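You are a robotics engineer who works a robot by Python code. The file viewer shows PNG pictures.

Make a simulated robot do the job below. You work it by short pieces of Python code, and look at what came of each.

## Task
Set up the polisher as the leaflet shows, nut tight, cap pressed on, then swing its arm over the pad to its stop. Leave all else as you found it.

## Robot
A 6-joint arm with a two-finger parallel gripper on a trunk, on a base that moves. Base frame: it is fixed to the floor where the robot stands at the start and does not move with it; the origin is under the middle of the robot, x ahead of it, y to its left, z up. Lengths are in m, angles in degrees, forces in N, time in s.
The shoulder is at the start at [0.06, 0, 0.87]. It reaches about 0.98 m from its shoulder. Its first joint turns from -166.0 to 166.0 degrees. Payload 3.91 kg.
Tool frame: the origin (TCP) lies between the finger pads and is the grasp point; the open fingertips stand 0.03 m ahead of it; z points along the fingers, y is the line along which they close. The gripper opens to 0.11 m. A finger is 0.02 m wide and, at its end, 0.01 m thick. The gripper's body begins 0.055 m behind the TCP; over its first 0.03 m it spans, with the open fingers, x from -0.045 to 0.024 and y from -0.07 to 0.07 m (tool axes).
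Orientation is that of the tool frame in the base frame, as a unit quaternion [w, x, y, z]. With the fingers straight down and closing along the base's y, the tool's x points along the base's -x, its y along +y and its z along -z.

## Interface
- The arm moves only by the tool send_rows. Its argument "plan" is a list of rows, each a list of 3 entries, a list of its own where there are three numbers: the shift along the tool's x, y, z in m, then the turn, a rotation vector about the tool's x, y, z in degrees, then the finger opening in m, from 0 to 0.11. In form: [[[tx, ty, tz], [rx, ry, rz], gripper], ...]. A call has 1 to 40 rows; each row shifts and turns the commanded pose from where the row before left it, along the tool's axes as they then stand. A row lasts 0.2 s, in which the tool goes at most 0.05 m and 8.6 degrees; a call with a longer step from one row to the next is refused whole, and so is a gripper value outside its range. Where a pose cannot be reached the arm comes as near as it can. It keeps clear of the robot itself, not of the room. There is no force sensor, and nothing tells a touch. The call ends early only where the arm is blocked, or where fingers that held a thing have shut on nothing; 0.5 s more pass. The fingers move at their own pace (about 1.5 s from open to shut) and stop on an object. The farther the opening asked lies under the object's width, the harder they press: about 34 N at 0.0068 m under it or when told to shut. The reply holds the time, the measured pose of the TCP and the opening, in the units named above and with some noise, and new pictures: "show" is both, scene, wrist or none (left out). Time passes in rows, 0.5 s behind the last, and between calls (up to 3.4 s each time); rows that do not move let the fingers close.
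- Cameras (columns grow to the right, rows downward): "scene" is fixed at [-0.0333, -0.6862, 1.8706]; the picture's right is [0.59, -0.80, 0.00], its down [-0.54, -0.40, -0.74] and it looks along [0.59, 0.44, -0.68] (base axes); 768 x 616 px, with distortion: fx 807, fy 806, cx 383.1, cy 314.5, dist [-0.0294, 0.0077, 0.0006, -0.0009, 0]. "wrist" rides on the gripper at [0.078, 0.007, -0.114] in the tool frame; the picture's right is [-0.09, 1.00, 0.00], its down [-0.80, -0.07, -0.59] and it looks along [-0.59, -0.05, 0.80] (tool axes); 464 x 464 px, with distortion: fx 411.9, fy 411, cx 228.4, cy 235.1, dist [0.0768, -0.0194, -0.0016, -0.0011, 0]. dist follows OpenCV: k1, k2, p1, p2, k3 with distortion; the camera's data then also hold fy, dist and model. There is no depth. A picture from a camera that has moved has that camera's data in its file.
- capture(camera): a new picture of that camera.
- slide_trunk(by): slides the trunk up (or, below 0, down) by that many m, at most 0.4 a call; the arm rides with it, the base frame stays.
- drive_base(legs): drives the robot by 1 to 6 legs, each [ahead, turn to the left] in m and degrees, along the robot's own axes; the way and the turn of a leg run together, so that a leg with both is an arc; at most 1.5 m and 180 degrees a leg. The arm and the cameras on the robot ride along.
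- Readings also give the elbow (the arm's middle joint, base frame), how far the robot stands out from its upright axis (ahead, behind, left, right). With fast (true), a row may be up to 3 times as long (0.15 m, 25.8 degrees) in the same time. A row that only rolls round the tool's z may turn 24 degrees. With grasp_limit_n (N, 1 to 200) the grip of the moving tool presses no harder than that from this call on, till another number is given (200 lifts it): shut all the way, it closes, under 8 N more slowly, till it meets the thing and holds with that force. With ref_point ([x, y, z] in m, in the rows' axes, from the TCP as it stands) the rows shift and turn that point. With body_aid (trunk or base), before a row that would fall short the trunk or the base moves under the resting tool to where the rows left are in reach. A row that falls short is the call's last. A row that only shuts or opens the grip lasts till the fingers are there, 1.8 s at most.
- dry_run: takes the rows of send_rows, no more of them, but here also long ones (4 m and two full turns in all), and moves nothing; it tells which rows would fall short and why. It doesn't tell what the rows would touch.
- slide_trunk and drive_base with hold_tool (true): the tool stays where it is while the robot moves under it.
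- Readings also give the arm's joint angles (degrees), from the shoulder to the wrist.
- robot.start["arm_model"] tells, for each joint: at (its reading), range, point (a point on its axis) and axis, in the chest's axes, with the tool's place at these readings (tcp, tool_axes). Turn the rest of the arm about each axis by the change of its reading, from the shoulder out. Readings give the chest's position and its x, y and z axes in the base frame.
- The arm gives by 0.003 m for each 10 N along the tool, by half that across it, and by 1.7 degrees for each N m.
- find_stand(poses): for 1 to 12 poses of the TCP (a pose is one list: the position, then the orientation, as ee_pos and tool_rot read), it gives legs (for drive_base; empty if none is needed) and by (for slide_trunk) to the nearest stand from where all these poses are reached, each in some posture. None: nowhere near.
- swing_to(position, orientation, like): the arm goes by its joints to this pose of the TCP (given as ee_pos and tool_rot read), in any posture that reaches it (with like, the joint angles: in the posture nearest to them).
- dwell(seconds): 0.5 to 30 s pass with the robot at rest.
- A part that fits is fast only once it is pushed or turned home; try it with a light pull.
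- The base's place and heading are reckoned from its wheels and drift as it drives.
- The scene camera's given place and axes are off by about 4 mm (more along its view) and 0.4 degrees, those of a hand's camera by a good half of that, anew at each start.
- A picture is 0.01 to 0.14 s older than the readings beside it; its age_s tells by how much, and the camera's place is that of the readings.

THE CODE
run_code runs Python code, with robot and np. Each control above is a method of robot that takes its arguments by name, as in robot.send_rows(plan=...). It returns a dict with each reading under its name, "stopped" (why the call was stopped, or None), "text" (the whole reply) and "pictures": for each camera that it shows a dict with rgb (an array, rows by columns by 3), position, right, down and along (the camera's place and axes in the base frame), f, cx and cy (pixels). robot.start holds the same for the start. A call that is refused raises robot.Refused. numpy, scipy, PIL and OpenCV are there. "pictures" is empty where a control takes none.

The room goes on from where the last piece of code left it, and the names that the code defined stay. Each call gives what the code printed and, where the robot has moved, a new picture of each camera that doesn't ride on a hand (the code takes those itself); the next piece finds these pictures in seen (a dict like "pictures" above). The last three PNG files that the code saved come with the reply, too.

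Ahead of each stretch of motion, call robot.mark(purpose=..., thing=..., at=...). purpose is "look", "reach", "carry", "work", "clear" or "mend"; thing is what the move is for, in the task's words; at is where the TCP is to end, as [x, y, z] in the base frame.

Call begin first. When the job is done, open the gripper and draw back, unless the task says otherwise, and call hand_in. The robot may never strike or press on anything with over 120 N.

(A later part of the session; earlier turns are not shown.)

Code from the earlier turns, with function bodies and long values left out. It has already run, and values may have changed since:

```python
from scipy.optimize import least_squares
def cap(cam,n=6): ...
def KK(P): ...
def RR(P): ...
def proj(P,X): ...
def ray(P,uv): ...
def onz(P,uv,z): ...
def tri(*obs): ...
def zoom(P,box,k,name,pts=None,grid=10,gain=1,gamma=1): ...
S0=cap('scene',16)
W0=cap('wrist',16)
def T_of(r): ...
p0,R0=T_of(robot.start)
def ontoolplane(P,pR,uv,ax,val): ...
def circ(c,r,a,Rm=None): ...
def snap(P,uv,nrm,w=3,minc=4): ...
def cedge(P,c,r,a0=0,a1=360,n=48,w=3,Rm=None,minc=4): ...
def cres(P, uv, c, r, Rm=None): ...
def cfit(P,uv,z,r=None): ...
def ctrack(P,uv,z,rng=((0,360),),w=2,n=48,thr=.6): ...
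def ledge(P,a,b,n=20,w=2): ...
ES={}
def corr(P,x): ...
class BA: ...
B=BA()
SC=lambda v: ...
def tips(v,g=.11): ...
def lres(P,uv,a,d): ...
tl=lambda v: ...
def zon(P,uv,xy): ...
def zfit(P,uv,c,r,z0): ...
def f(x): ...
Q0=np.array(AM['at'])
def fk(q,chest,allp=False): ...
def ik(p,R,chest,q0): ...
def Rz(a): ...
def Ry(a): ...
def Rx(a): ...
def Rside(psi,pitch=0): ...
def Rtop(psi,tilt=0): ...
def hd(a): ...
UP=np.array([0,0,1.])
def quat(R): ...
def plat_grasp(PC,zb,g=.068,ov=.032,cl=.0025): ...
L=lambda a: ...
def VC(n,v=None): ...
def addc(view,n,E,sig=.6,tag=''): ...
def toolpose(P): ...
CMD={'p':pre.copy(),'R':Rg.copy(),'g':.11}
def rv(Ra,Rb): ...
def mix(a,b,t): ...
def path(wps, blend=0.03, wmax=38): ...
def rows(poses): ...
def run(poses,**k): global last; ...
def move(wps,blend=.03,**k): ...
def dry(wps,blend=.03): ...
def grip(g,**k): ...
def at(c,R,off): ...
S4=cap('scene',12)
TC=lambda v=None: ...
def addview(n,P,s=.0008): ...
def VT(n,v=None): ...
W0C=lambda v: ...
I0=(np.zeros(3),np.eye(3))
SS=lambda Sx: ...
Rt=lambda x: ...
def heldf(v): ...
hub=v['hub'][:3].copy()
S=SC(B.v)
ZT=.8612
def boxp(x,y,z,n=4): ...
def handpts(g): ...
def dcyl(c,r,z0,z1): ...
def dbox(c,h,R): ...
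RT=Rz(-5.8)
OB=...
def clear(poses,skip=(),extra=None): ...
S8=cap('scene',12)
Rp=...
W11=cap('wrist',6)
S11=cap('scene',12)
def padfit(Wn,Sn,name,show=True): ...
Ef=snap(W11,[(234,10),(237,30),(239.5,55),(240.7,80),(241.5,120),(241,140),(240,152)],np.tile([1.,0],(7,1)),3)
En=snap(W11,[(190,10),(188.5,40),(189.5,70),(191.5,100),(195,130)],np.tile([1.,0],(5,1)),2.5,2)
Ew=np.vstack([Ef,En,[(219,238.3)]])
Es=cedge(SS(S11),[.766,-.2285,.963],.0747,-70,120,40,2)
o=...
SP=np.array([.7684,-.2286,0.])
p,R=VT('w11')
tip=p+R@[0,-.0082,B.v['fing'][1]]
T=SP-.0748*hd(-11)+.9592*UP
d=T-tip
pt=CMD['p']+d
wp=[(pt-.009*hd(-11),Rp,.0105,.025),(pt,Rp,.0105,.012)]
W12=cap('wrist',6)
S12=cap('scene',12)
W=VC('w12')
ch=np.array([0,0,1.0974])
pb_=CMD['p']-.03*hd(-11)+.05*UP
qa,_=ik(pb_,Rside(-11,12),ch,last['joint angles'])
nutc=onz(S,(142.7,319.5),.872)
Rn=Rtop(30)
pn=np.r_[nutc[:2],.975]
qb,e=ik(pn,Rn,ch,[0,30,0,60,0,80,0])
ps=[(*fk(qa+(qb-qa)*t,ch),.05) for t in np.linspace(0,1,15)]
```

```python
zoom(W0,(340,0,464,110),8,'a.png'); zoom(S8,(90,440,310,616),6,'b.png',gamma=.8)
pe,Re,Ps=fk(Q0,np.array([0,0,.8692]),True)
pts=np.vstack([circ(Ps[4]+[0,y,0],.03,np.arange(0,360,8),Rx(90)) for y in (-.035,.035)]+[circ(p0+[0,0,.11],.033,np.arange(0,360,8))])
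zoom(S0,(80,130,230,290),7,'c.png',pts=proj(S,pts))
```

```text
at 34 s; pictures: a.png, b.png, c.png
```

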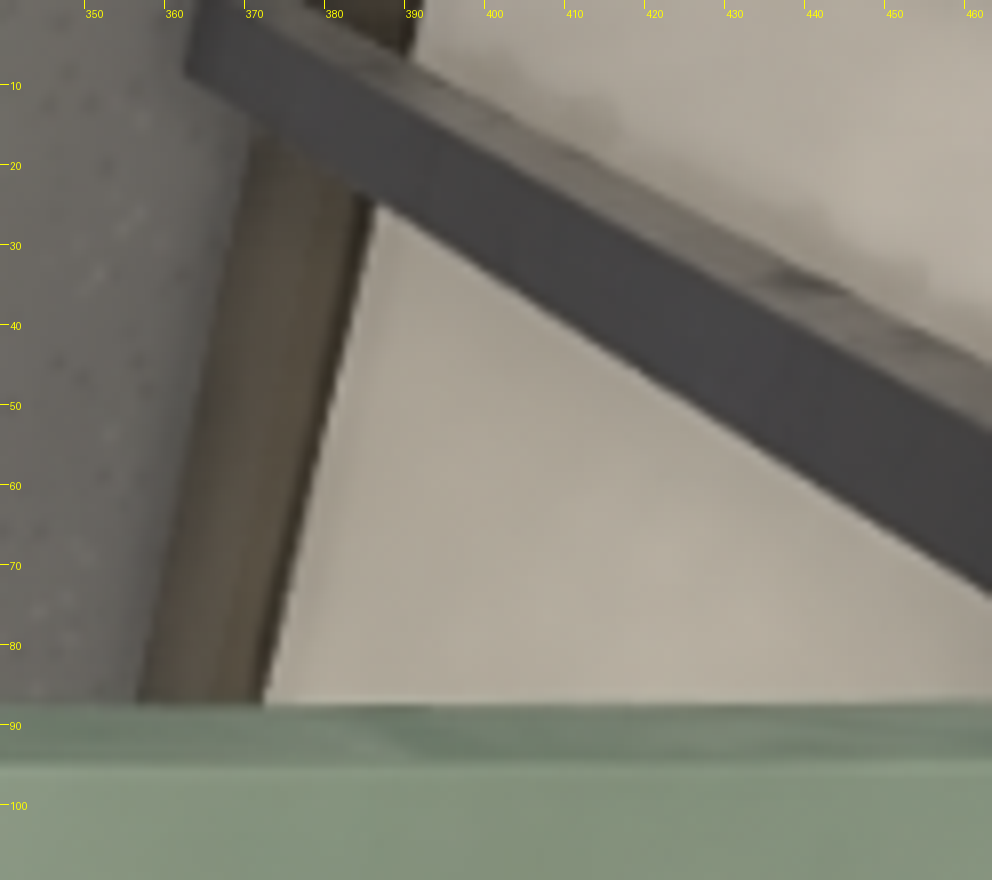

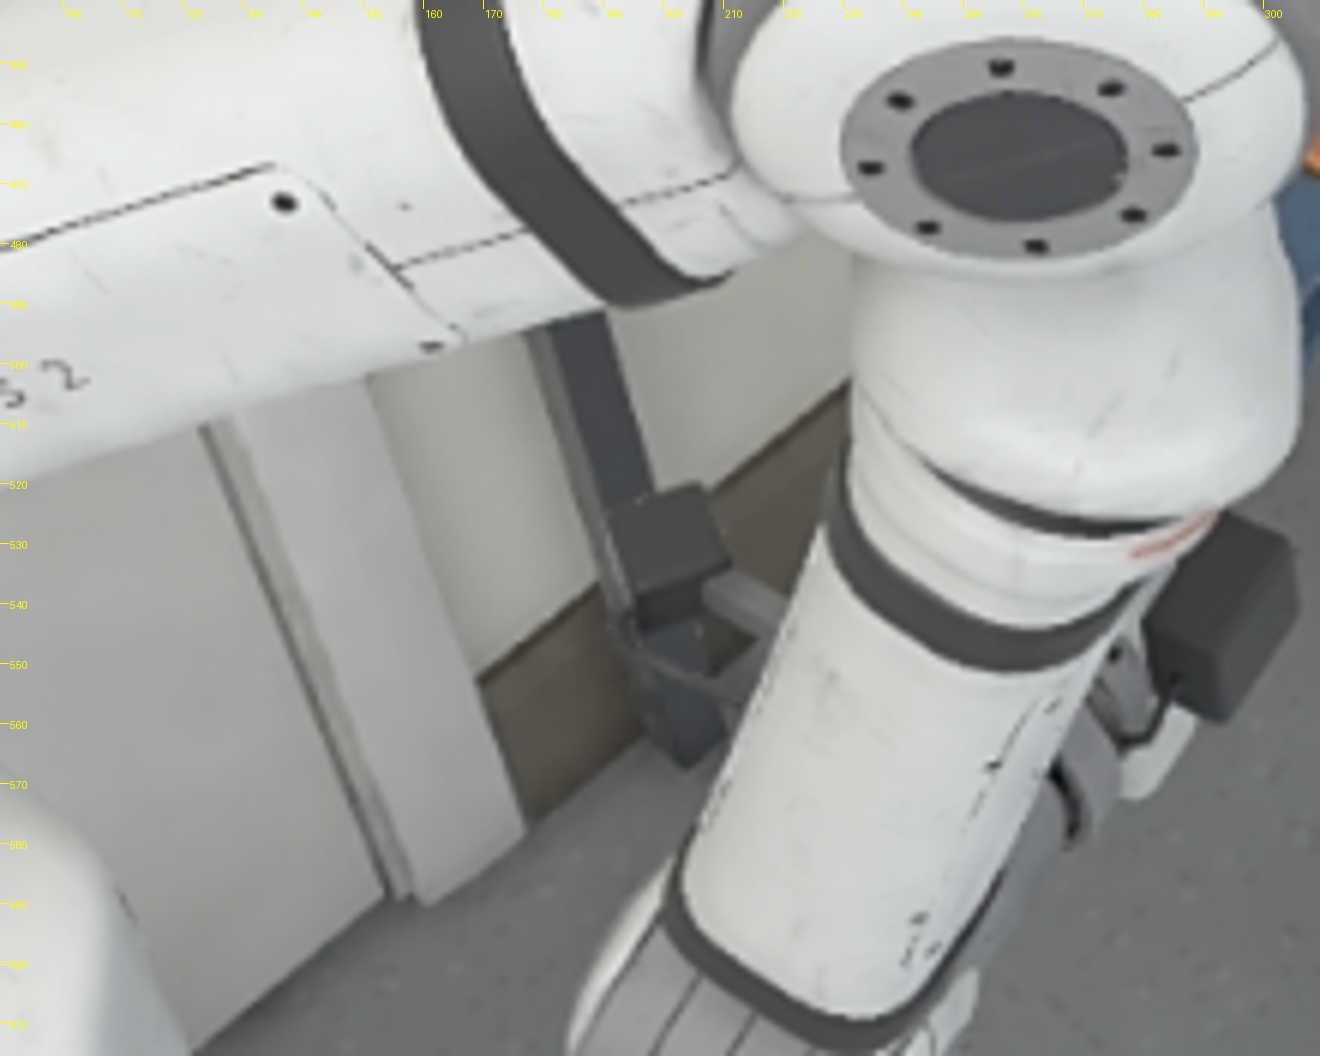

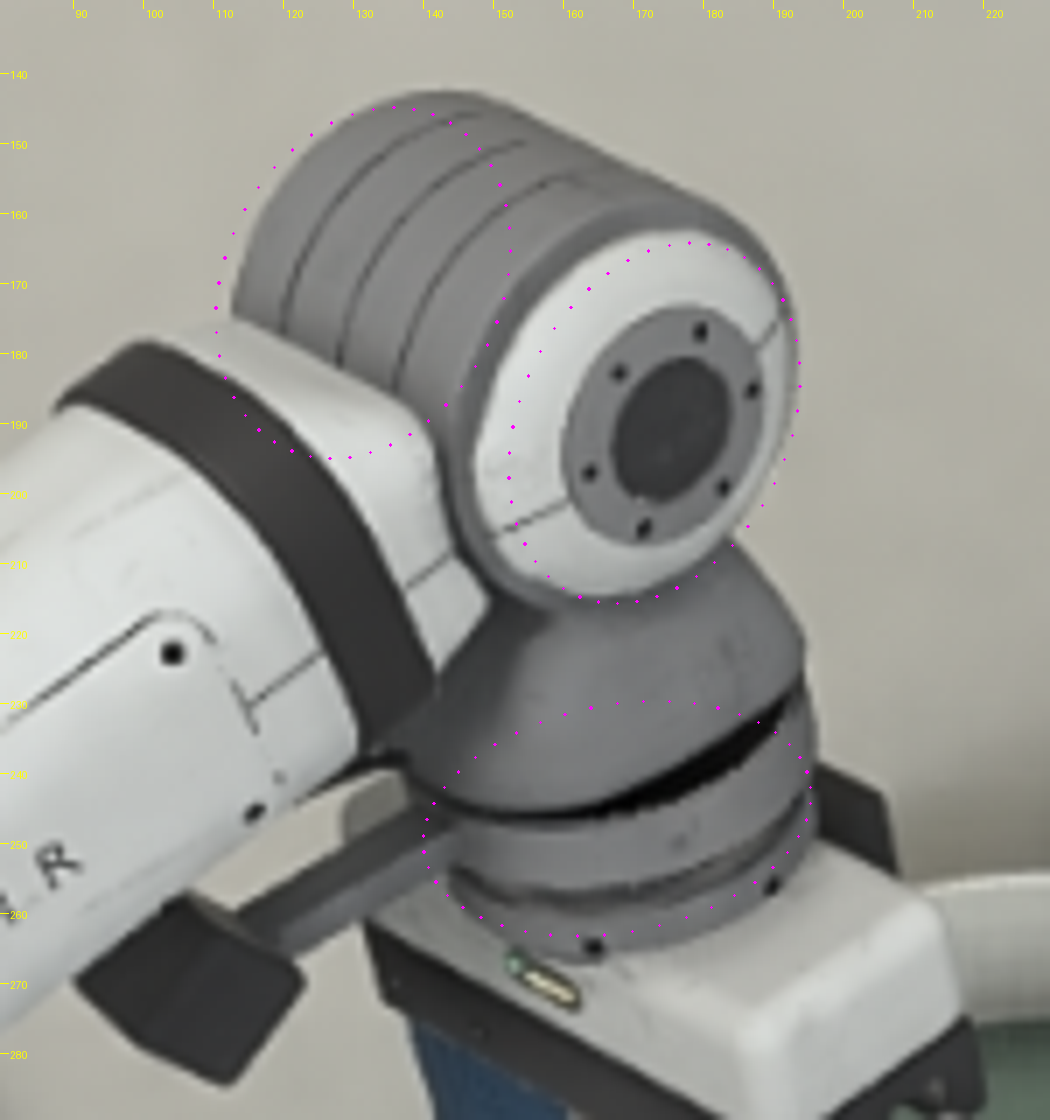

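```python
Wz=VC('w0')
print(onz(Wz,[(371,17),(356.7,86)],0),onz(S,[(177.3,576.5),(196,562.5),(290,489)],0))
for z in (.07,.08,.09,.1): print(z,onz(Wz,[(392.7,1),(386.5,25.5),(372.5,87)],z)[:,:2].ravel(),onz(Wz,[(384,24.5),(370.3,86)],z)[:,:2].ravel(),onz(S,[(169,552.3),(230.5,502.5)],z)[:,:2].ravel())
print('architrave',onz(S,[(160,590.3),(177,578)],0))
print('table left',onz(S,[(110.5,326),(165,292.5),(232,253)],ZT))
```

```text
[[0.5893 0.3573 0.    ]
 [0.7683 0.3383 0.    ]] [[ 0.4902  0.3734  0.    ]
 [ 0.5464  0.3641  0.    ]
 [ 0.8616  0.32   -0.    ]]
0.07 [0.5468 0.3867 0.6002 0.3797 0.7529 0.3641] [0.5972 0.373  0.7495 0.3576] [0.5042 0.4003 0.7026 0.3805]
0.08 [0.5452 0.3835 0.5982 0.3766 0.7496 0.3611] [0.5952 0.37   0.7462 0.3547] [0.5012 0.3943 0.6985 0.3746]
0.09 [0.5436 0.3803 0.5961 0.3735 0.7463 0.3581] [0.5931 0.3669 0.7429 0.3517] [0.4982 0.3883 0.6945 0.3687]
0.1 [0.5419 0.3771 0.5941 0.3703 0.743  0.3551] [0.5911 0.3638 0.7396 0.3488] [0.4953 0.3823 0.6904 0.3628]
architrave [[0.4378 0.3801 0.    ]
 [0.4868 0.3709 0.    ]]
table left [[0.5231 0.3607 0.8612]
 [0.6462 0.3503 0.8612]
 [0.8097 0.3325 0.8612]]
at 34 s; pictures: none, as the robot has not moved
```

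```python
OB['lwall']=dbox(np.array([.594,.371,1.2])+.1*RT[:,1],[1,.1,1.2],RT)
def handpts(g):
    P=[boxp((-.022,.022),(-.054,.054),(-.1,-.055)),boxp((-.046,-.022),(-.018,.018),(-.09,-.055),2),boxp((.06,.1),(-.008,.022),(-.145,-.1),3)]
    for s in (-1,1):
        P+=[boxp((-.01,.01),(s*g/2,s*(g/2+.01)),(0,.028),3),boxp((-.012,.012),(s*g/2,s*(g/2+.015)),(-.055,0),3)]
    for z in np.linspace(-.1,-.24,8): P.append(circ([0,0,z],.036 if z>-.17 else .047,np.arange(0,360,20)))
    return np.vstack(P)
pb_=CMD['p']-.05*hd(-11)+np.array([0,.015,.08]); Rb=Rside(-11,18)
qa,_=ik(pb_,Rb,ch,last['joint angles'])
Rn=Rtop(84.2); pn=np.array([.545,.28,.985])
qb,e=ik(pn,Rn,ch,[0,30,0,60,0,80,0]);print(qa,qb,e)
ps=[(*fk(qa+(qb-qa)*t,ch),.045) for t in np.linspace(0,1,25)]
res=clear(ps); print(min(x[0][2] for x in ps))
wp=[(CMD['p']-.02*hd(-11)+.001*UP,Rp,.0105,.06),(pb_,Rb,.045,.15)]
clear(path(wp,.01))
if not res or min(x[0] for x in res.values())>.02:
    robot.mark(purpose='clear',thing='pad',at=L(pb_))
    move(wp,.01)
    robot.mark(purpose='reach',thing='nut',at=[.5636,.3162,.891])
    r=robot.swing_to(position=L(pn),orientation=quat(Rn),like=L(qb)); print(r['text']); last=r
    CMD.update(p=pn.copy(),R=Rn.copy())
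    W13=cap('wrist',8); addview('w13',W13); W=VC('w13')
    zoom(W13,(0,0,464,320),3,'a.png',grid=20,gamma=.7,pts=proj(W,circ(nutc,.0134,np.arange(0,360,15))))
```

```text
[ 22.1  26.7   0.  130.  -14.  -49.2  95.8] [-30.   34.5   0.   96.9  -0.   48.7 -54.2] 0.0
clearance {'ring': (0.0227, 18)} of 25
0.9713234475896411
clearance {'base': (0.0272, 0), 'bottle': (0.0222, 0), 'platen': (0.0065, 0)} of 6
rows 6 stopped None cmd [ 0.6169 -0.1854  1.0501] err [-0.0017  0.0004 -0.0001] camerr [-0.0011  0.0004 -0.0008] rot [-0.15 -0.21 -0.09] gap 0.0448 q [22.1, 26.7, 0.0, 130.2, -13.9, -49.5, 95.5] chest 1.0974
time_s: 39.5
ee_pos: [0.5456, 0.2801, 0.9843]
tool_rot: [0.002, -0.671, 0.741, 0.0]
finger_gap: 0.0448
joint angles: [-30.0, 34.4, 0.0, 97.1, 0.1, 48.3, -54.5]
elbow: [0.2808, 0.1259, 1.4064]
trunk travel left (down, up): [-0.525, 0.085]
robot x, y, heading: [0.0025, -0.0015, 0.0]
stands out: [0.604, 0.26, 0.335, 0.263]
chest position: [-0.0005, -0.0004, 1.0974]
chest axes: [[1.0, 0.0, -0.0003], [0.0, 1.0, 0.0], [0.0003, 0.0, 1.0]]
at 39 s; pictures: scene, a.png
```

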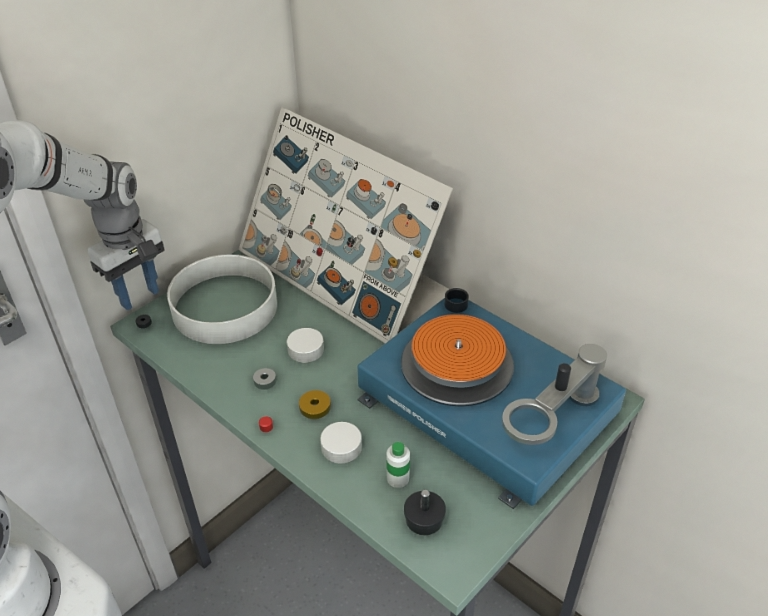

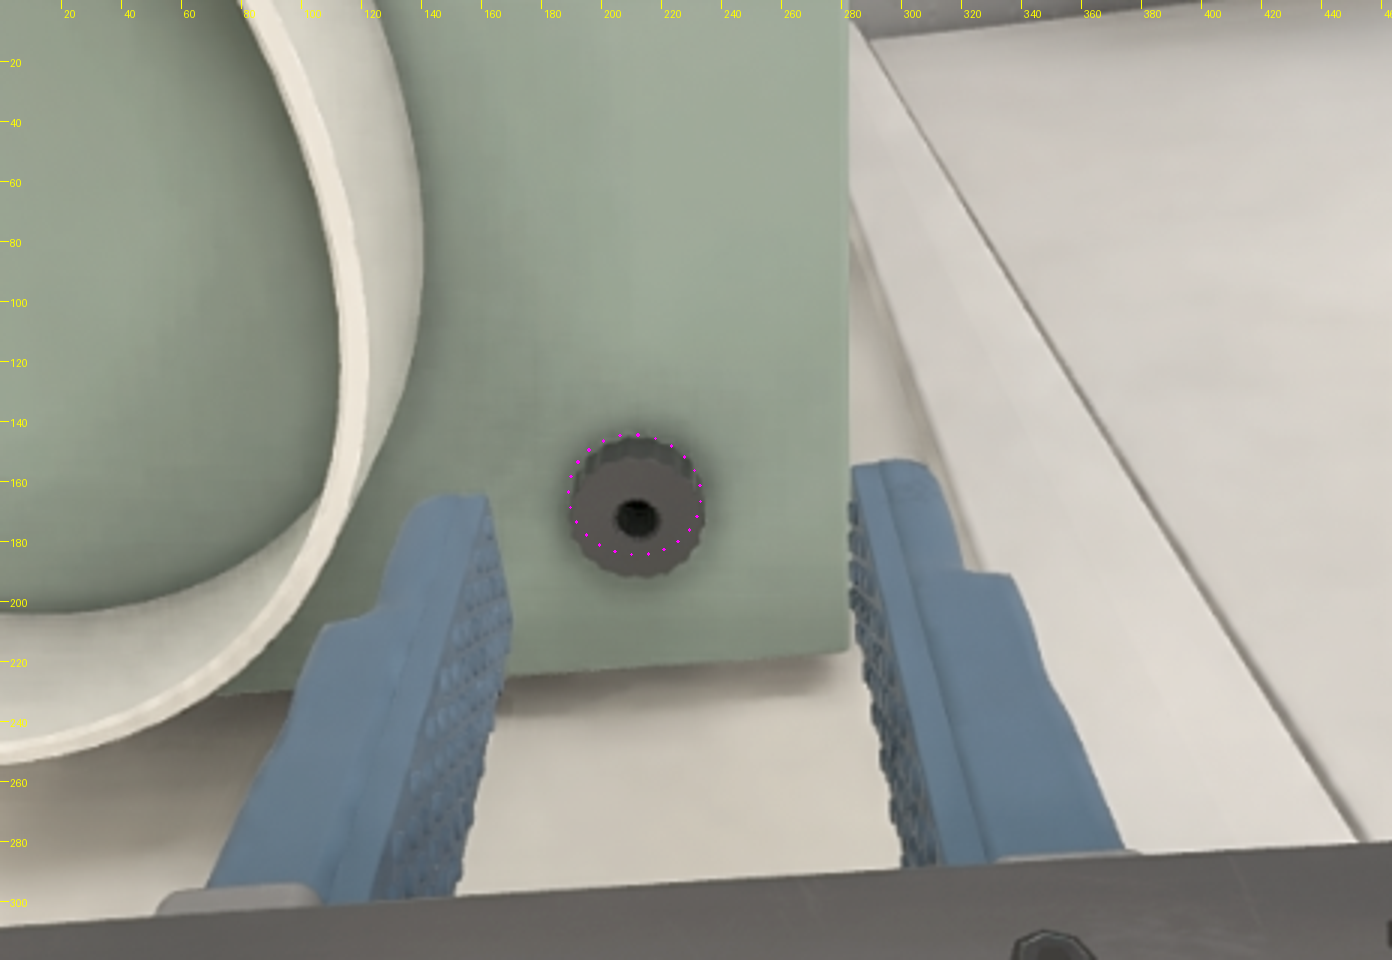

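```python
S13=cap('scene',12)
En,c,rr=ctrack(W,[(189.7,173),(212,191.5),(234.3,172),(211,151.5)],.872,((0,170),),n=80,thr=1.2);print(c,rr)
Enh,c,rr=ctrack(W,[(204.3,172),(212,179),(219.5,172),(212,165.7)],.872,((0,360),),n=24,thr=1.2);print(c,rr)
B.var('nut',np.r_[c,.0133]); addc('w13','nut',En,1.)
hc_=proj(W,c)[0]; B.terms['w13_nuth']=lambda v:(proj(VC('w13',v),v['nut'][:3])-hc_)/.3
B.terms['s_nut']=lambda v:np.r_[cres(SC(v),ES['nut'],v['nut'][:3],v['nut'][3])/.7]
Ero,c,rr=ctrack(W,[(88,3),(115,62),(122.5,120),(100,193),(40,246),(3,254)],.913,((92,200),),n=120);print('ring outer',c,rr)
Eri,c2,rr2=ctrack(W,[(80,3),(106.5,62),(113,120),(109,155)],.913,((150,200),),n=120);print('ring inner',c2,rr2)
Esr,c3,rr3=ctrack(SS(S13),[(166.5,294),(228,254),(274.8,284),(214,323.5)],.913,((0,360),),n=72);print('ring s',c3,rr3,len(Esr))
B.var('ring',np.r_[c,rr]); addc('w13','ring',Ero)
B.terms['s_ring']=lambda v:cres(SC(v),Esr,v['ring'][:3],v['ring'][3])/.7
B.var('tc',[.523,.361])
B.terms['tc']=lambda v:np.r_[proj(SC(v),np.r_[v['tc'],v['tab'][0]])-[110.7,326],proj(VC('w13',v),np.r_[v['tc'],v['tab'][0]])-[282.3,216.3]]/.7
B.terms['tz']=lambda v:np.r_[(v['gw'][2]-.012-v['tab'][0])/.0007]
# stud top in all views so far
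B.var('stud',[.9726])
st=lambda v:np.r_[v['hub'][:2],v['stud']]
for n,uv in [('w5',(262.7,136.5)),('w8',(319,137.7)),('w9',(203.5,130.7)),('w12',(250,112.7))]:
    B.terms[n+'_stud']=lambda v,n=n,uv=uv:(proj(VC(n,v),st(v))-uv)/.6
B.terms['s_stud']=lambda v:(proj(SC(v),st(v))-(458.3,340.3))/.4
B.solve(); v=B.v; S=SC(v); W=VC('w13')
print('nut bottom',zfit(W,(211,144.8),v['nut'],v['nut'][3],.86),'ring inner r',np.linalg.norm(onz(W,Eri,v['ring'][2])-v['ring'][:3],axis=1).mean(),VT('w13')[0])
```

```text
[0.5643 0.3206 0.872 ] 0.013779577819032513
[0.564  0.3205 0.872 ] 0.004292022248420629
ring outer [0.6836 0.2333 0.913 ] 0.09643036443101591
ring inner [0.6837 0.2331 0.913 ] 0.09241731673351386
ring s [0.6837 0.2279 0.913 ] 0.09500381535638157 55
cost 54.71604179273167 830
s [ 0.0013  0.001  -0.0028 -0.0014  0.009  -0.0037] +- [0.0027 0.0023 0.0037 0.0017 0.0021 0.0017]
w [ 0.0023 -0.0006  0.0005 -0.0019  0.0053  0.0008] +- [0.0003 0.0006 0.0007 0.0021 0.0016 0.0012]
pad [ 0.5582 -0.1523  0.8874  0.075 ] +- [0.0009 0.0009 0.0011 0.0003]
platen [0.69   0.0353 0.8976 0.075 ] +- [0.0011 0.0009 0.001  0.0003]
gw [0.5907 0.0414 0.8728 0.0189] +- [0.0009 0.0009 0.0011 0.0001]
yw [ 0.5969 -0.0651  0.8731  0.0259] +- [0.0009 0.0008 0.0011 0.0002]
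cap [ 0.5175 -0.0298  0.8753  0.0103] +- [0.0009 0.0008 0.0013 0.0003]
fing [0.0096 0.0279] +- [0.0001 0.0008]
tab [ 0.8607  0.4856 -0.1008] +- [0.0013 0.0008 0.0023]
e_w1 [-0.0004 -0.0021 -0.0007 -0.0002  0.0011  0.0001] +- [0.0007 0.001  0.0007 0.0013 0.0014 0.0012]
holder [ 0.8907 -0.1478  0.9406  0.0204] +- [0.002  0.0012 0.0014 0.0005]
e_w0 [-0.0007  0.     -0.0018 -0.0002 -0.      0.0005] +- [0.0009 0.0009 0.0012 0.0013 0.0013 0.0012]
e_w4 [-0.0001  0.     -0.0002  0.      0.0006  0.0001] +- [0.0006 0.0005 0.0007 0.0013 0.0014 0.0013]
hub [ 0.7684 -0.229   0.9437  0.0261] +- [0.0011 0.0008 0.0007 0.0002]
held [ 0.7679 -0.2236  0.9933  0.0162  0.0584  0.0139] +- [0.0012 0.0009 0.0007 0.0041 0.0035 0.0002]
e_w5 [ 0.0004 -0.0006 -0.0002 -0.0003 -0.0002 -0.    ] +- [0.0005 0.0006 0.0008 0.0014 0.0014 0.0014]
e_w6 [ 0.  0. -0.  0. -0.  0.] +- [0.0008 0.0008 0.0008 0.0014 0.0014 0.0014]
e_w8 [ 0.      0.0001  0.      0.0001 -0.     -0.    ] +- [0.0007 0.0007 0.0008 0.0013 0.0012 0.0014]
e_w9 [ 0.0002  0.0004  0.0001  0.0002 -0.0001 -0.    ] +- [0.0005 0.0005 0.0008 0.0014 0.0013 0.0014]
e_w11 [ 0. -0. -0.  0.  0. -0.] +- [0.0008 0.0008 0.0008 0.0014 0.0014 0.0014]
e_w12 [-0.0003 -0.      0.     -0.      0.0002  0.0001] +- [0.0005 0.0005 0.0008 0.0013 0.0013 0.0014]
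e_w13 [-0.001  -0.0011 -0.0003 -0.0009  0.0001 -0.0004] +- [0.0009 0.0009 0.0008 0.0015 0.0014 0.0014]
nut [0.5648 0.3192 0.871  0.0139] +- [0.001  0.0014 0.0018 0.0002]
ring [0.6843 0.2322 0.9118 0.0962] +- [0.0011 0.0011 0.0012 0.0004]
tc [0.5254 0.3665] +- [0.001  0.0016]
stud [0.9728] +- [0.0005]
{'pe_w1': 1.2}
nut bottom 0.8613 ring inner r 0.09202435176208584 [0.5481 0.28   0.9849]
at 39 s; pictures: none, as the robot has not moved
```

```python
def tocmd(X,view): return np.array(X,float)+(CMD['p']-VT(view)[0])
pgn=tocmd(np.r_[v['nut'][:2],.861+.002+.028],'w13')+[.0007,0,0]; print(pgn)
wp=[(pgn+.035*UP,Rn,.045,.09),(pgn,Rn,.045,.06)]
clear(path(wp,.015))
move(wp,.015)
W14=cap('wrist',6); addview('w14',W14); W=VC('w14'); p,R=VT('w14')
zoom(W14,(120,80,330,260),6,'a.png',gamma=.7,pts=proj(W,circ(p+R@[0,0,.02],.0139,np.arange(0,360,15))))
```

```text
[0.5624 0.3192 0.8911]
clearance {'ring': (0.0149, 5), 'lwall': (0.0077, 6), 'table': (0.0019, 8)} of 9
rows 9 stopped None cmd [0.5624 0.3192 0.8911] err [-0.0005  0.001  -0.0008] camerr [ 0.0004  0.001  -0.0011] rot [-0.08 -0.12 -0.1 ] gap 0.0448 q [-32.5, 46.8, 0.0, 90.9, 0.1, 42.2, -51.9] chest 1.0974
at 42 s; pictures: scene, a.png
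```

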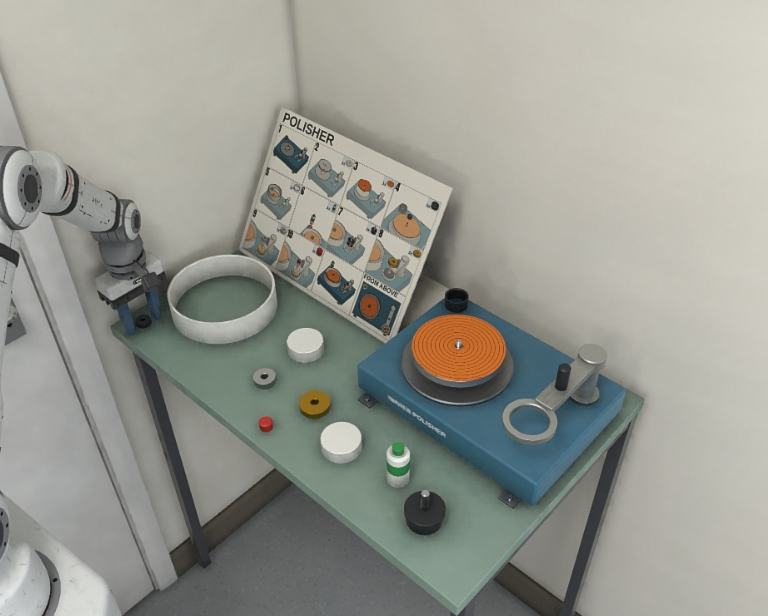

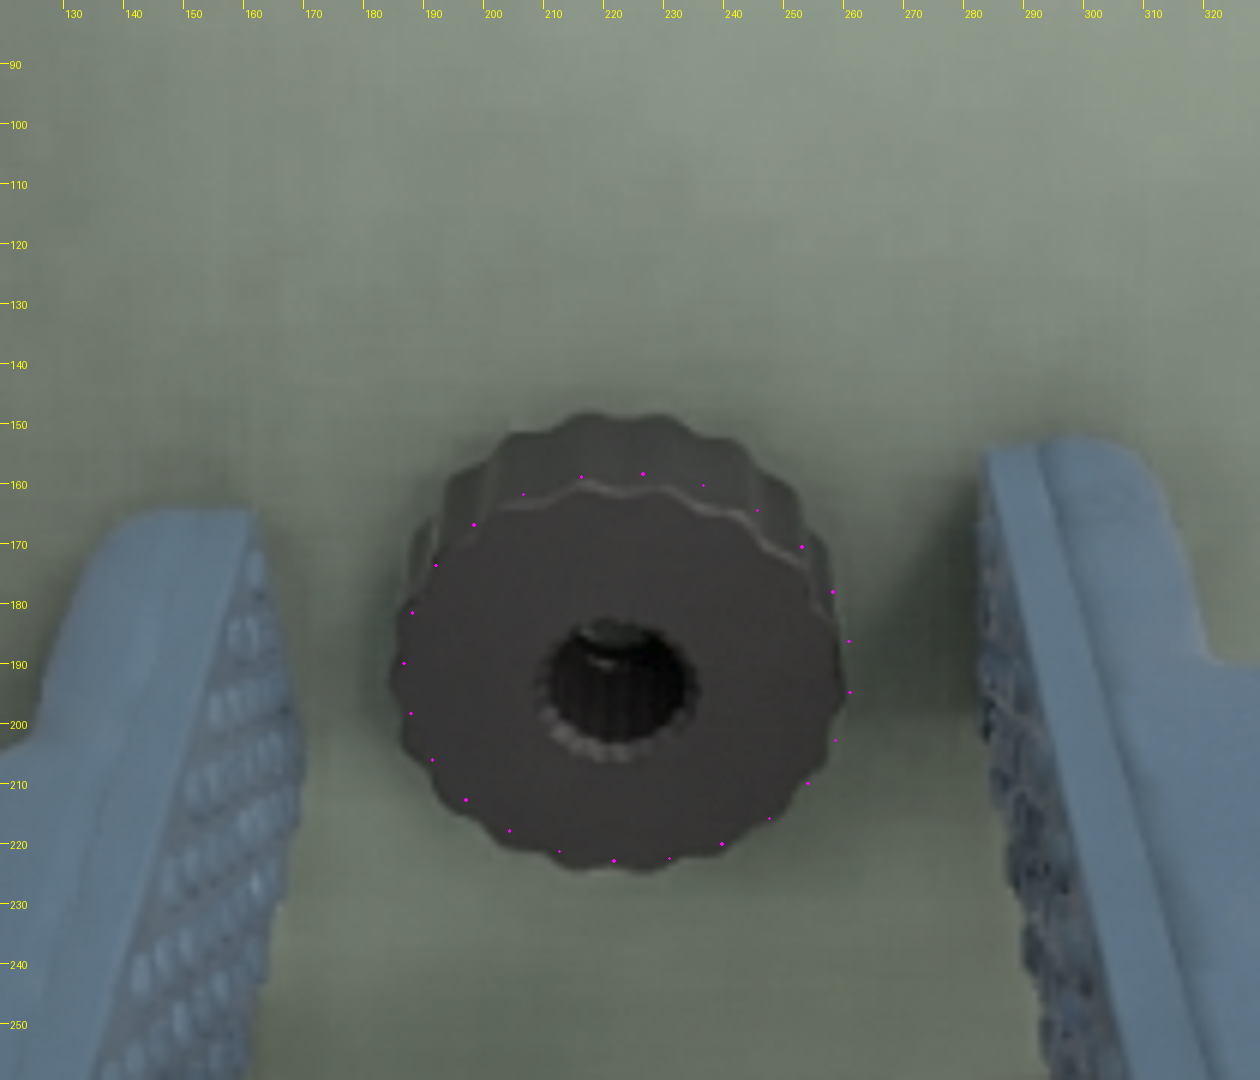

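```python
grip(0.)
W15=cap('wrist',6)
Rs=Rtop(142); ph=np.array([.7675,-.229,1.046])
wp=[(pgn+[-.001,-.012,.07],Rn,0,.1),(np.array([.62,.14,1.03]),Rtop(100),0,.22),(ph+[-.015,.03,.006],Rtop(138),0,.25),(ph,Rs,0,.08)]
res=clear(path(wp,.05),skip=('table',))
if last['finger_gap']>.02 and 'every row' in dry(wp,.05):
    robot.mark(purpose='carry',thing='nut',at=[.7675,-.229,.999])
    move(wp,.05)
    W16=cap('wrist',8); addview('w16',W16); W=VC('w16'); p,R=VT('w16'); S16=cap('scene',10)
    zoom(W16,(120,80,330,260),6,'a.png',gamma=.7,pts=np.vstack([proj(W,circ(p+R@[0,0,.02],.0139,np.arange(0,360,15))),proj(W,circ(st(B.v),.003,np.arange(0,360,30)))]))
    zoom(W16,(0,0,464,320),3,'b.png',grid=20); zoom(S16,(400,260,520,380),8,'c.png')
```

```text
rows 1 stopped None cmd [0.5624 0.3192 0.8911] err [-0.0002  0.0001 -0.0006] camerr [ 0.0016  0.0015 -0.0005] rot [-0.1  -0.19 -0.06] gap 0.0269 q [-32.4, 46.9, 0.0, 90.8, 0.1, 42.3, -51.9] chest 1.0974
clearance {'lwall': (0.0092, 0), 'ring': (0.0288, 3)} of 19
every row is in reach
rows 19 stopped None cmd [ 0.7675 -0.229   1.046 ] err [ 0.0007 -0.0009 -0.0003] camerr [0.001  0.0014 0.0017] rot [-0.24 -0.2  -0.04] gap 0.0269 q [17.9, 62.5, 0.0, 32.9, -0.2, 84.7, -159.9] chest 1.0974
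at 47 s; pictures: scene, a.png, b.png, c.png
```

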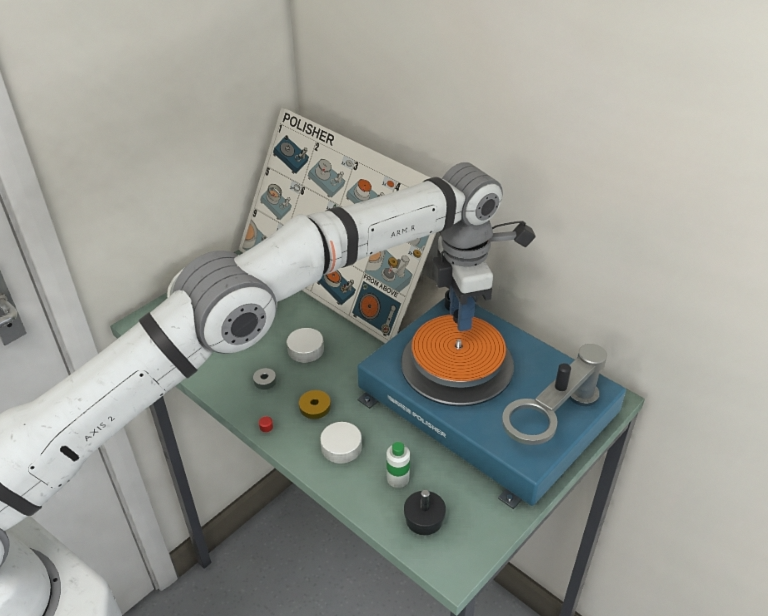

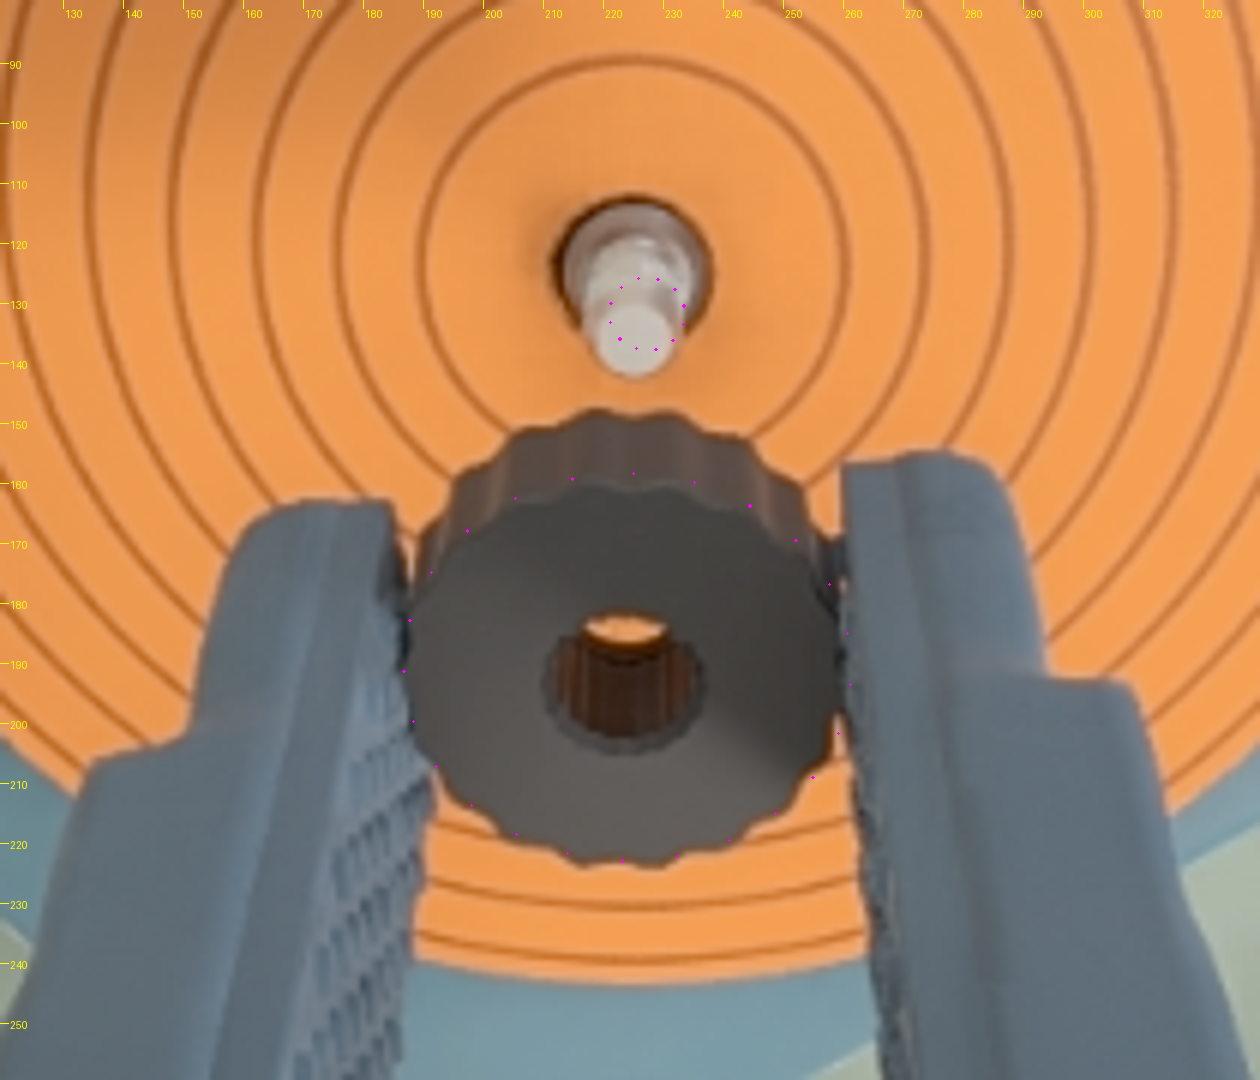

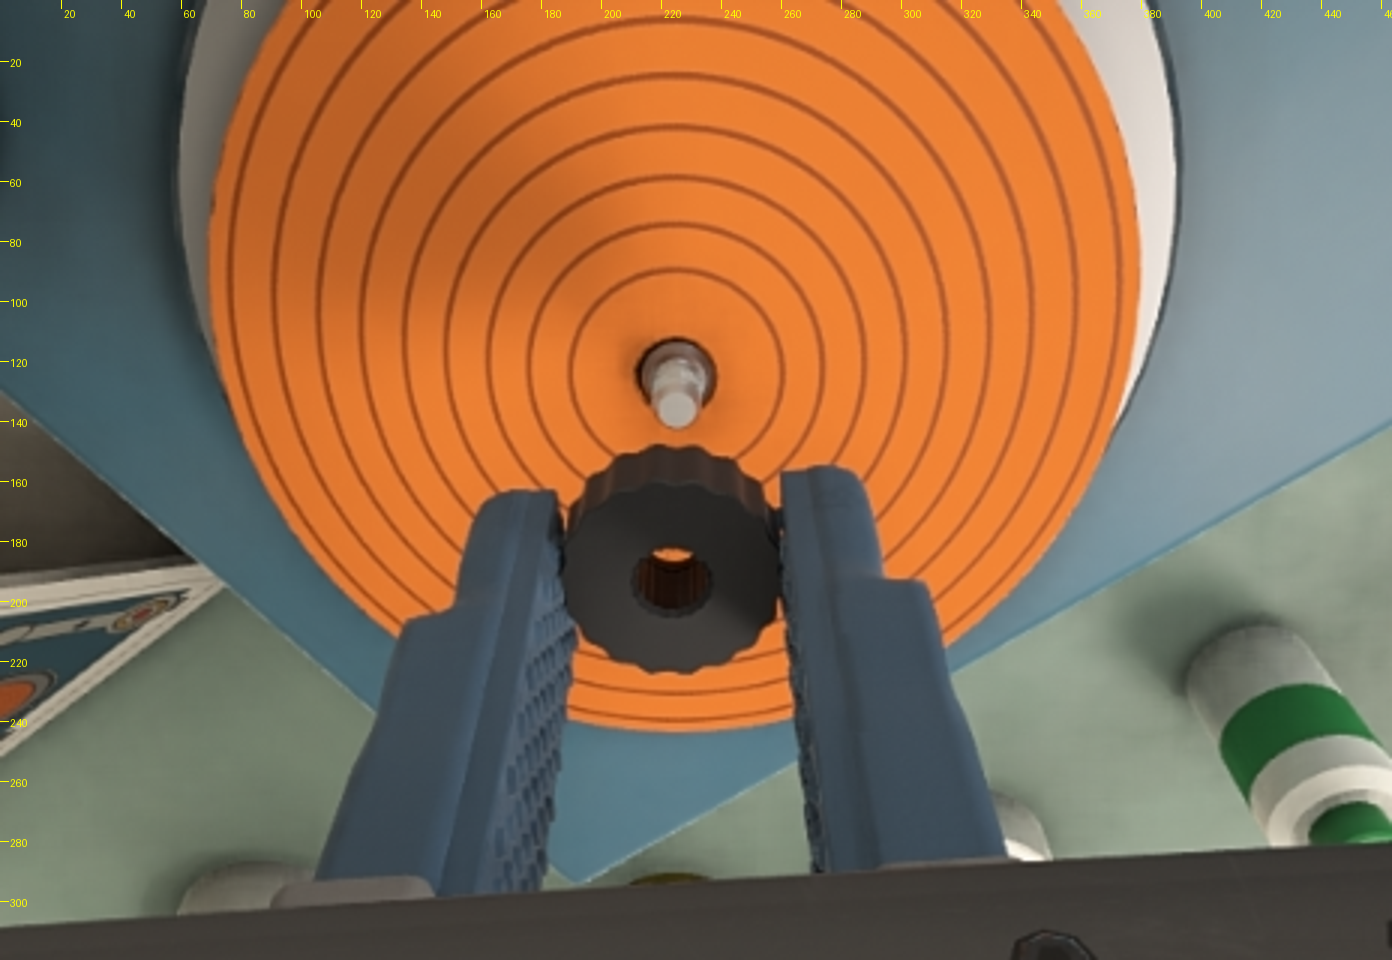

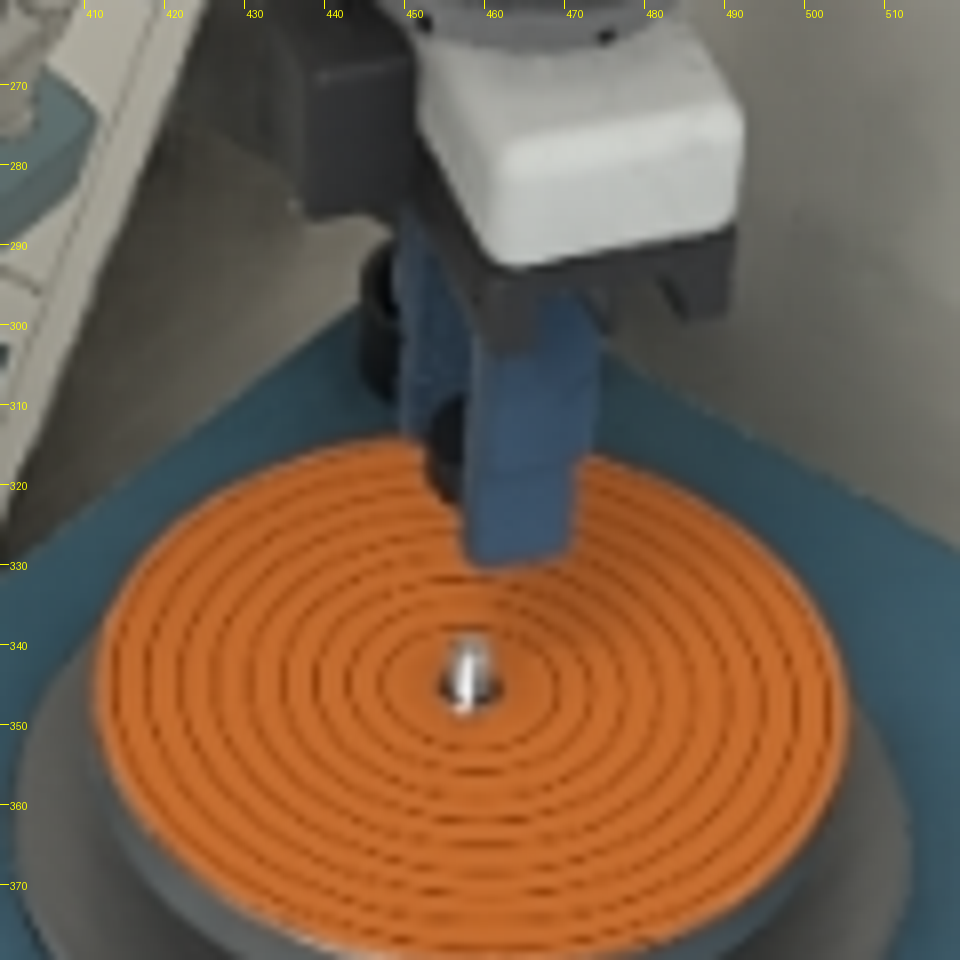

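```python
Ep,c,rr=ctrack(W,[(97,3),(69,90),(120,202),(225,243),(335,195),(380,90),(352,3)],.9607,((10,95),(128,156),(190,275)),n=100);print(c,rr,len(Ep))
B.var('padon',np.r_[c,.075]); addc('w16','padon',Ep,.5)
Es=cedge(SS(S13),[.7688,-.229,.9607],.075,-70,120,40,2)
B.terms['s_padon']=lambda v,Es=Es:np.r_[cres(SC(v),Es,v['padon'][:3],v['padon'][3])/.7,(v['padon'][3]-.075)/.0001,(v['padon'][2]-v['hub'][2]-.017)/.0004]
Ep4=np.vstack([cedge(SS(S4),B.v['held'][:3],.075,-65,115,40,1.5,Rt(B.v['held'][3:5])),cedge(SS(S4),B.v['held'][:3],.075,185,290,20,1.5,Rt(B.v['held'][3:5]))])
B.terms['s4_held']=lambda v:cres(SC(v),Ep4,v['held'][:3],v['platen'][3],Rt(v['held'][3:5]))/.5
B.terms['w16_stud']=lambda v:(proj(VC('w16',v),st(v))-(225.2,136.2))/.4
B.terms['w14_nuth']=lambda v:(proj(VC('w14',v),v['nut'][:3])-(222,194.5))/.5
B.solve(show=False); v=B.v; S=SC(v); W=VC('w16'); p,R=VT('w16')
for k in ('w','s','fing','hub','stud','padon','e_w16','nut','ring','tab','holder'): print(k,v[k])
stud_t=R.T@(st(v)-p); print('stud in tool',stud_t,'VT',p)
for z in (.018,.019,.02):
    h=ontoolplane(TC(),I0,[(223.3,193.4),(217,223.8),(229,224),(218,159.3),(230.5,159.6)],2,z);print(z,h[0],np.linalg.norm(h[1:]-h[0],axis=1))
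print('nut in tool at grasp',VT('w14')[1].T@(v['nut'][:3]-VT('w14')[0]))
```

```text
[ 0.7681 -0.227   0.9607] 0.07526448393724798 49
w [ 0.0022 -0.0007  0.0006 -0.0025  0.0045  0.0009]
s [ 0.0022  0.0009 -0.0008 -0.0012  0.0104 -0.0036]
fing [0.0096 0.0282]
hub [ 0.7677 -0.2282  0.9438  0.026 ]
stud [0.973]
padon [ 0.7683 -0.2283  0.9609  0.075 ]
e_w16 [ 0.0006 -0.0006 -0.0001 -0.0002 -0.0004 -0.0001]
nut [0.5641 0.3194 0.8713 0.0138]
ring [0.6837 0.2326 0.9117 0.0961]
tab [ 0.8609  0.4853 -0.1   ]
holder [ 0.8898 -0.147   0.9407  0.0204]
stud in tool [-0.0006 -0.0002  0.0745] VT [ 0.7684 -0.2285  1.0475]
0.018 [ 0.001  -0.0002  0.018 ] [0.0139 0.0139 0.0138 0.0138]
0.019 [ 0.0005 -0.0003  0.019 ] [0.014  0.014  0.0139 0.0139]
0.02 [-0.0001 -0.0003  0.02  ] [0.0141 0.0141 0.014  0.014 ]
nut in tool at grasp [ 0.0004 -0.0008  0.0185]
at 47 s; pictures: none, as the robot has not moved
```

```python
NH=np.array([.0004,-.0003,.029]); d=st(v)-(p+R@NH); print(d)
pc_=CMD['p']+d
move([(pc_+.012*UP,Rs,0,.05),(pc_-.0025*UP,Rs,0,.015)],.004)
W17=cap('wrist',8); addview('w17',W17)
def padintool(Wn,guess):
    T={**TC(),'rgb':Wn['rgb']}
    x=np.array(guess,float)
    for w in (6,2):
        E=np.vstack([cedge(T,x[:3],.075,a,b,16,w,Rt(x[3:])) for a,b in ((30,125),(-125,-30),(173,187))])
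        o=least_squares(lambda x:np.r_[cres(T,E,x[:3],.075,Rt(x[3:])),x[3:]/.004],x,x_scale=.001,loss='cauchy',f_scale=.4);x=o.x
    return x,len(E),np.median(abs(o.fun))
print(padintool(W16,[0,0,.0865,0,0]),padintool(W17,[0,0,.0395,0,0]))
zoom(W17,(120,80,330,260),6,'a.png',gamma=.7)
```

```text
[-0.0011  0.0004 -0.0455]
rows 10 stopped None cmd [ 0.7664 -0.2286  0.998 ] err [ 0.0009 -0.0001  0.0004] camerr [0.0006 0.0018 0.0003] rot [-0.3  -0.11 -0.05] gap 0.0269 q [17.9, 63.0, 0.0, 39.4, -0.1, 77.8, -159.9] chest 1.0974
(array([ 0.0001, -0.0006,  0.0867,  0.0013,  0.0007]), 43, np.float64(0.13326049881083019)) (array([-0.0012,  0.0007,  0.0409,  0.0004,  0.0521]), 42, np.float64(0.21612706288049033))
at 49 s; pictures: scene, a.png
```

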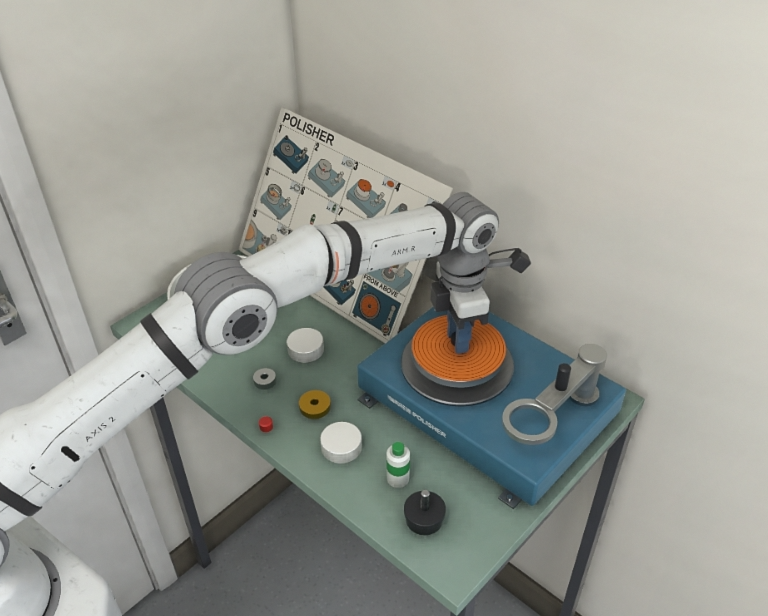

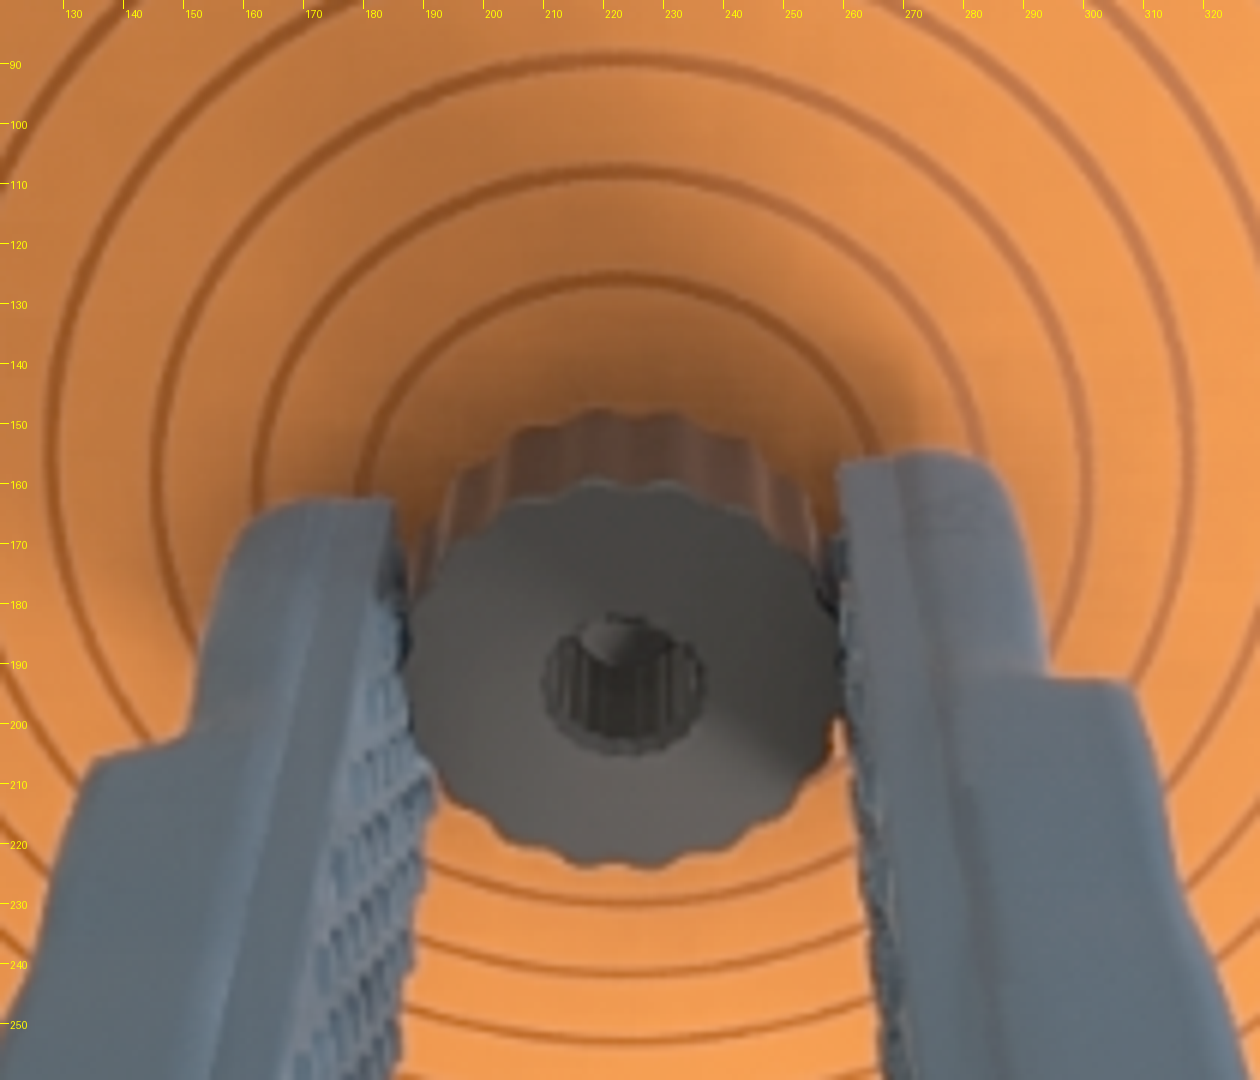

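```python
from scipy.ndimage import gaussian_filter, binary_erosion
def groovepts(Wn):
    a=Wn['rgb'].astype(float); m=binary_erosion((a[:,:,0]>a[:,:,2]*1.35+8)&(a[:,:,0]>90),iterations=4)
    g=np.log(a[:,:,0]+a[:,:,1]); s=1.2
    gx=gaussian_filter(g,s,order=(0,1));gy=gaussian_filter(g,s,order=(1,0));xx=gaussian_filter(g,s,order=(0,2));yy=gaussian_filter(g,s,order=(2,0));xy=gaussian_filter(g,s,order=(1,1))
    th=.5*np.arctan2(2*xy,xx-yy);nx,ny=np.cos(th),np.sin(th);lam=xx*nx*nx+2*xy*nx*ny+yy*ny*ny;t=-(gx*nx+gy*ny)/np.maximum(lam,1e-9)
    k=m&(lam>.03)&(abs(t)<.5);Y,X=np.nonzero(k);return np.c_[X+(t*nx)[k],Y+(t*ny)[k]]
G=groovepts(W16); X=ontoolplane(TC(),I0,G,2,.0867); rad=np.hypot(X[:,0]-.0001,X[:,1]+.0006)
hst,ed=np.histogram(rad,np.arange(0,.08,.0005)); print([(round(e,4),h) for e,h in zip(ed,hst) if h>60])
GR=np.array([np.median(rad[abs(rad-r0)<.002]) for r0 in .018+.00675*np.arange(9)]);print(GR)
def padintool(Wn,z0):
    G=groovepts(Wn)[::3];T=TC()
    def f(x):
        X=ontoolplane(T,(x[:3],Rt(x[3:])),G,2,0);r=np.hypot(X[:,0],X[:,1]);return (r-GR[np.argmin(abs(r[:,None]-GR),1)])*1000
    o=min([least_squares(f,[0,0,z,0,0],x_scale=.001,loss='cauchy',f_scale=.3) for z in (z0-.003,z0,z0+.003)],key=lambda o:o.cost)
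    return o.x.round(4),round(float(np.median(abs(o.fun))),3)
print(padintool(W16,.0867),padintool(W17,.039))
```

```text
[(np.float64(0.017), np.int64(74)), (np.float64(0.0175), np.int64(81)), (np.float64(0.024), np.int64(150)), (np.float64(0.0305), np.int64(106)), (np.float64(0.031), np.int64(136)), (np.float64(0.0375), np.int64(212)), (np.float64(0.038), np.int64(85)), (np.float64(0.044), np.int64(149)), (np.float64(0.0445), np.int64(223)), (np.float64(0.051), np.int64(247)), (np.float64(0.0515), np.int64(196)), (np.float64(0.058), np.int64(372)), (np.float64(0.0645), np.int64(77)), (np.float64(0.065), np.int64(382)), (np.float64(0.0715), np.int64(357)), (np.float64(0.072), np.int64(84))]
[0.0175 0.0243 0.0311 0.0379 0.0446 0.0515 0.0583 0.0651 0.0718]
(array([-0.    , -0.0005,  0.0864,  0.006 ,  0.0042]), 0.054) (array([ 0.0013, -0.0006,  0.038 ,  0.0044,  0.005 ]), 0.049)
at 49 s; pictures: none, as the robot has not moved
```

```python
def look_nut(z0,name='a.png'):
    Wn=cap('wrist',6); print('pad in tool',padintool(Wn,z0)); zoom(Wn,(150,110,300,250),6,name,gamma=.7); return Wn
move([(CMD['p']-.005*UP,Rs,0,.012)])
W18=look_nut(.034)
```

```text
rows 4 stopped None cmd [ 0.7664 -0.2286  0.993 ] err [ 0.0006 -0.      0.0035] camerr [0.0016 0.0019 0.0033] rot [-0.19 -0.19  0.  ] gap 0.0269 q [17.9, 63.2, 0.0, 39.3, -0.1, 77.6, -159.8] chest 1.098
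pad in tool (array([ 0.0015, -0.0004,  0.0366,  0.0043,  0.0043]), 0.051)
at 50 s; pictures: scene, a.png
```

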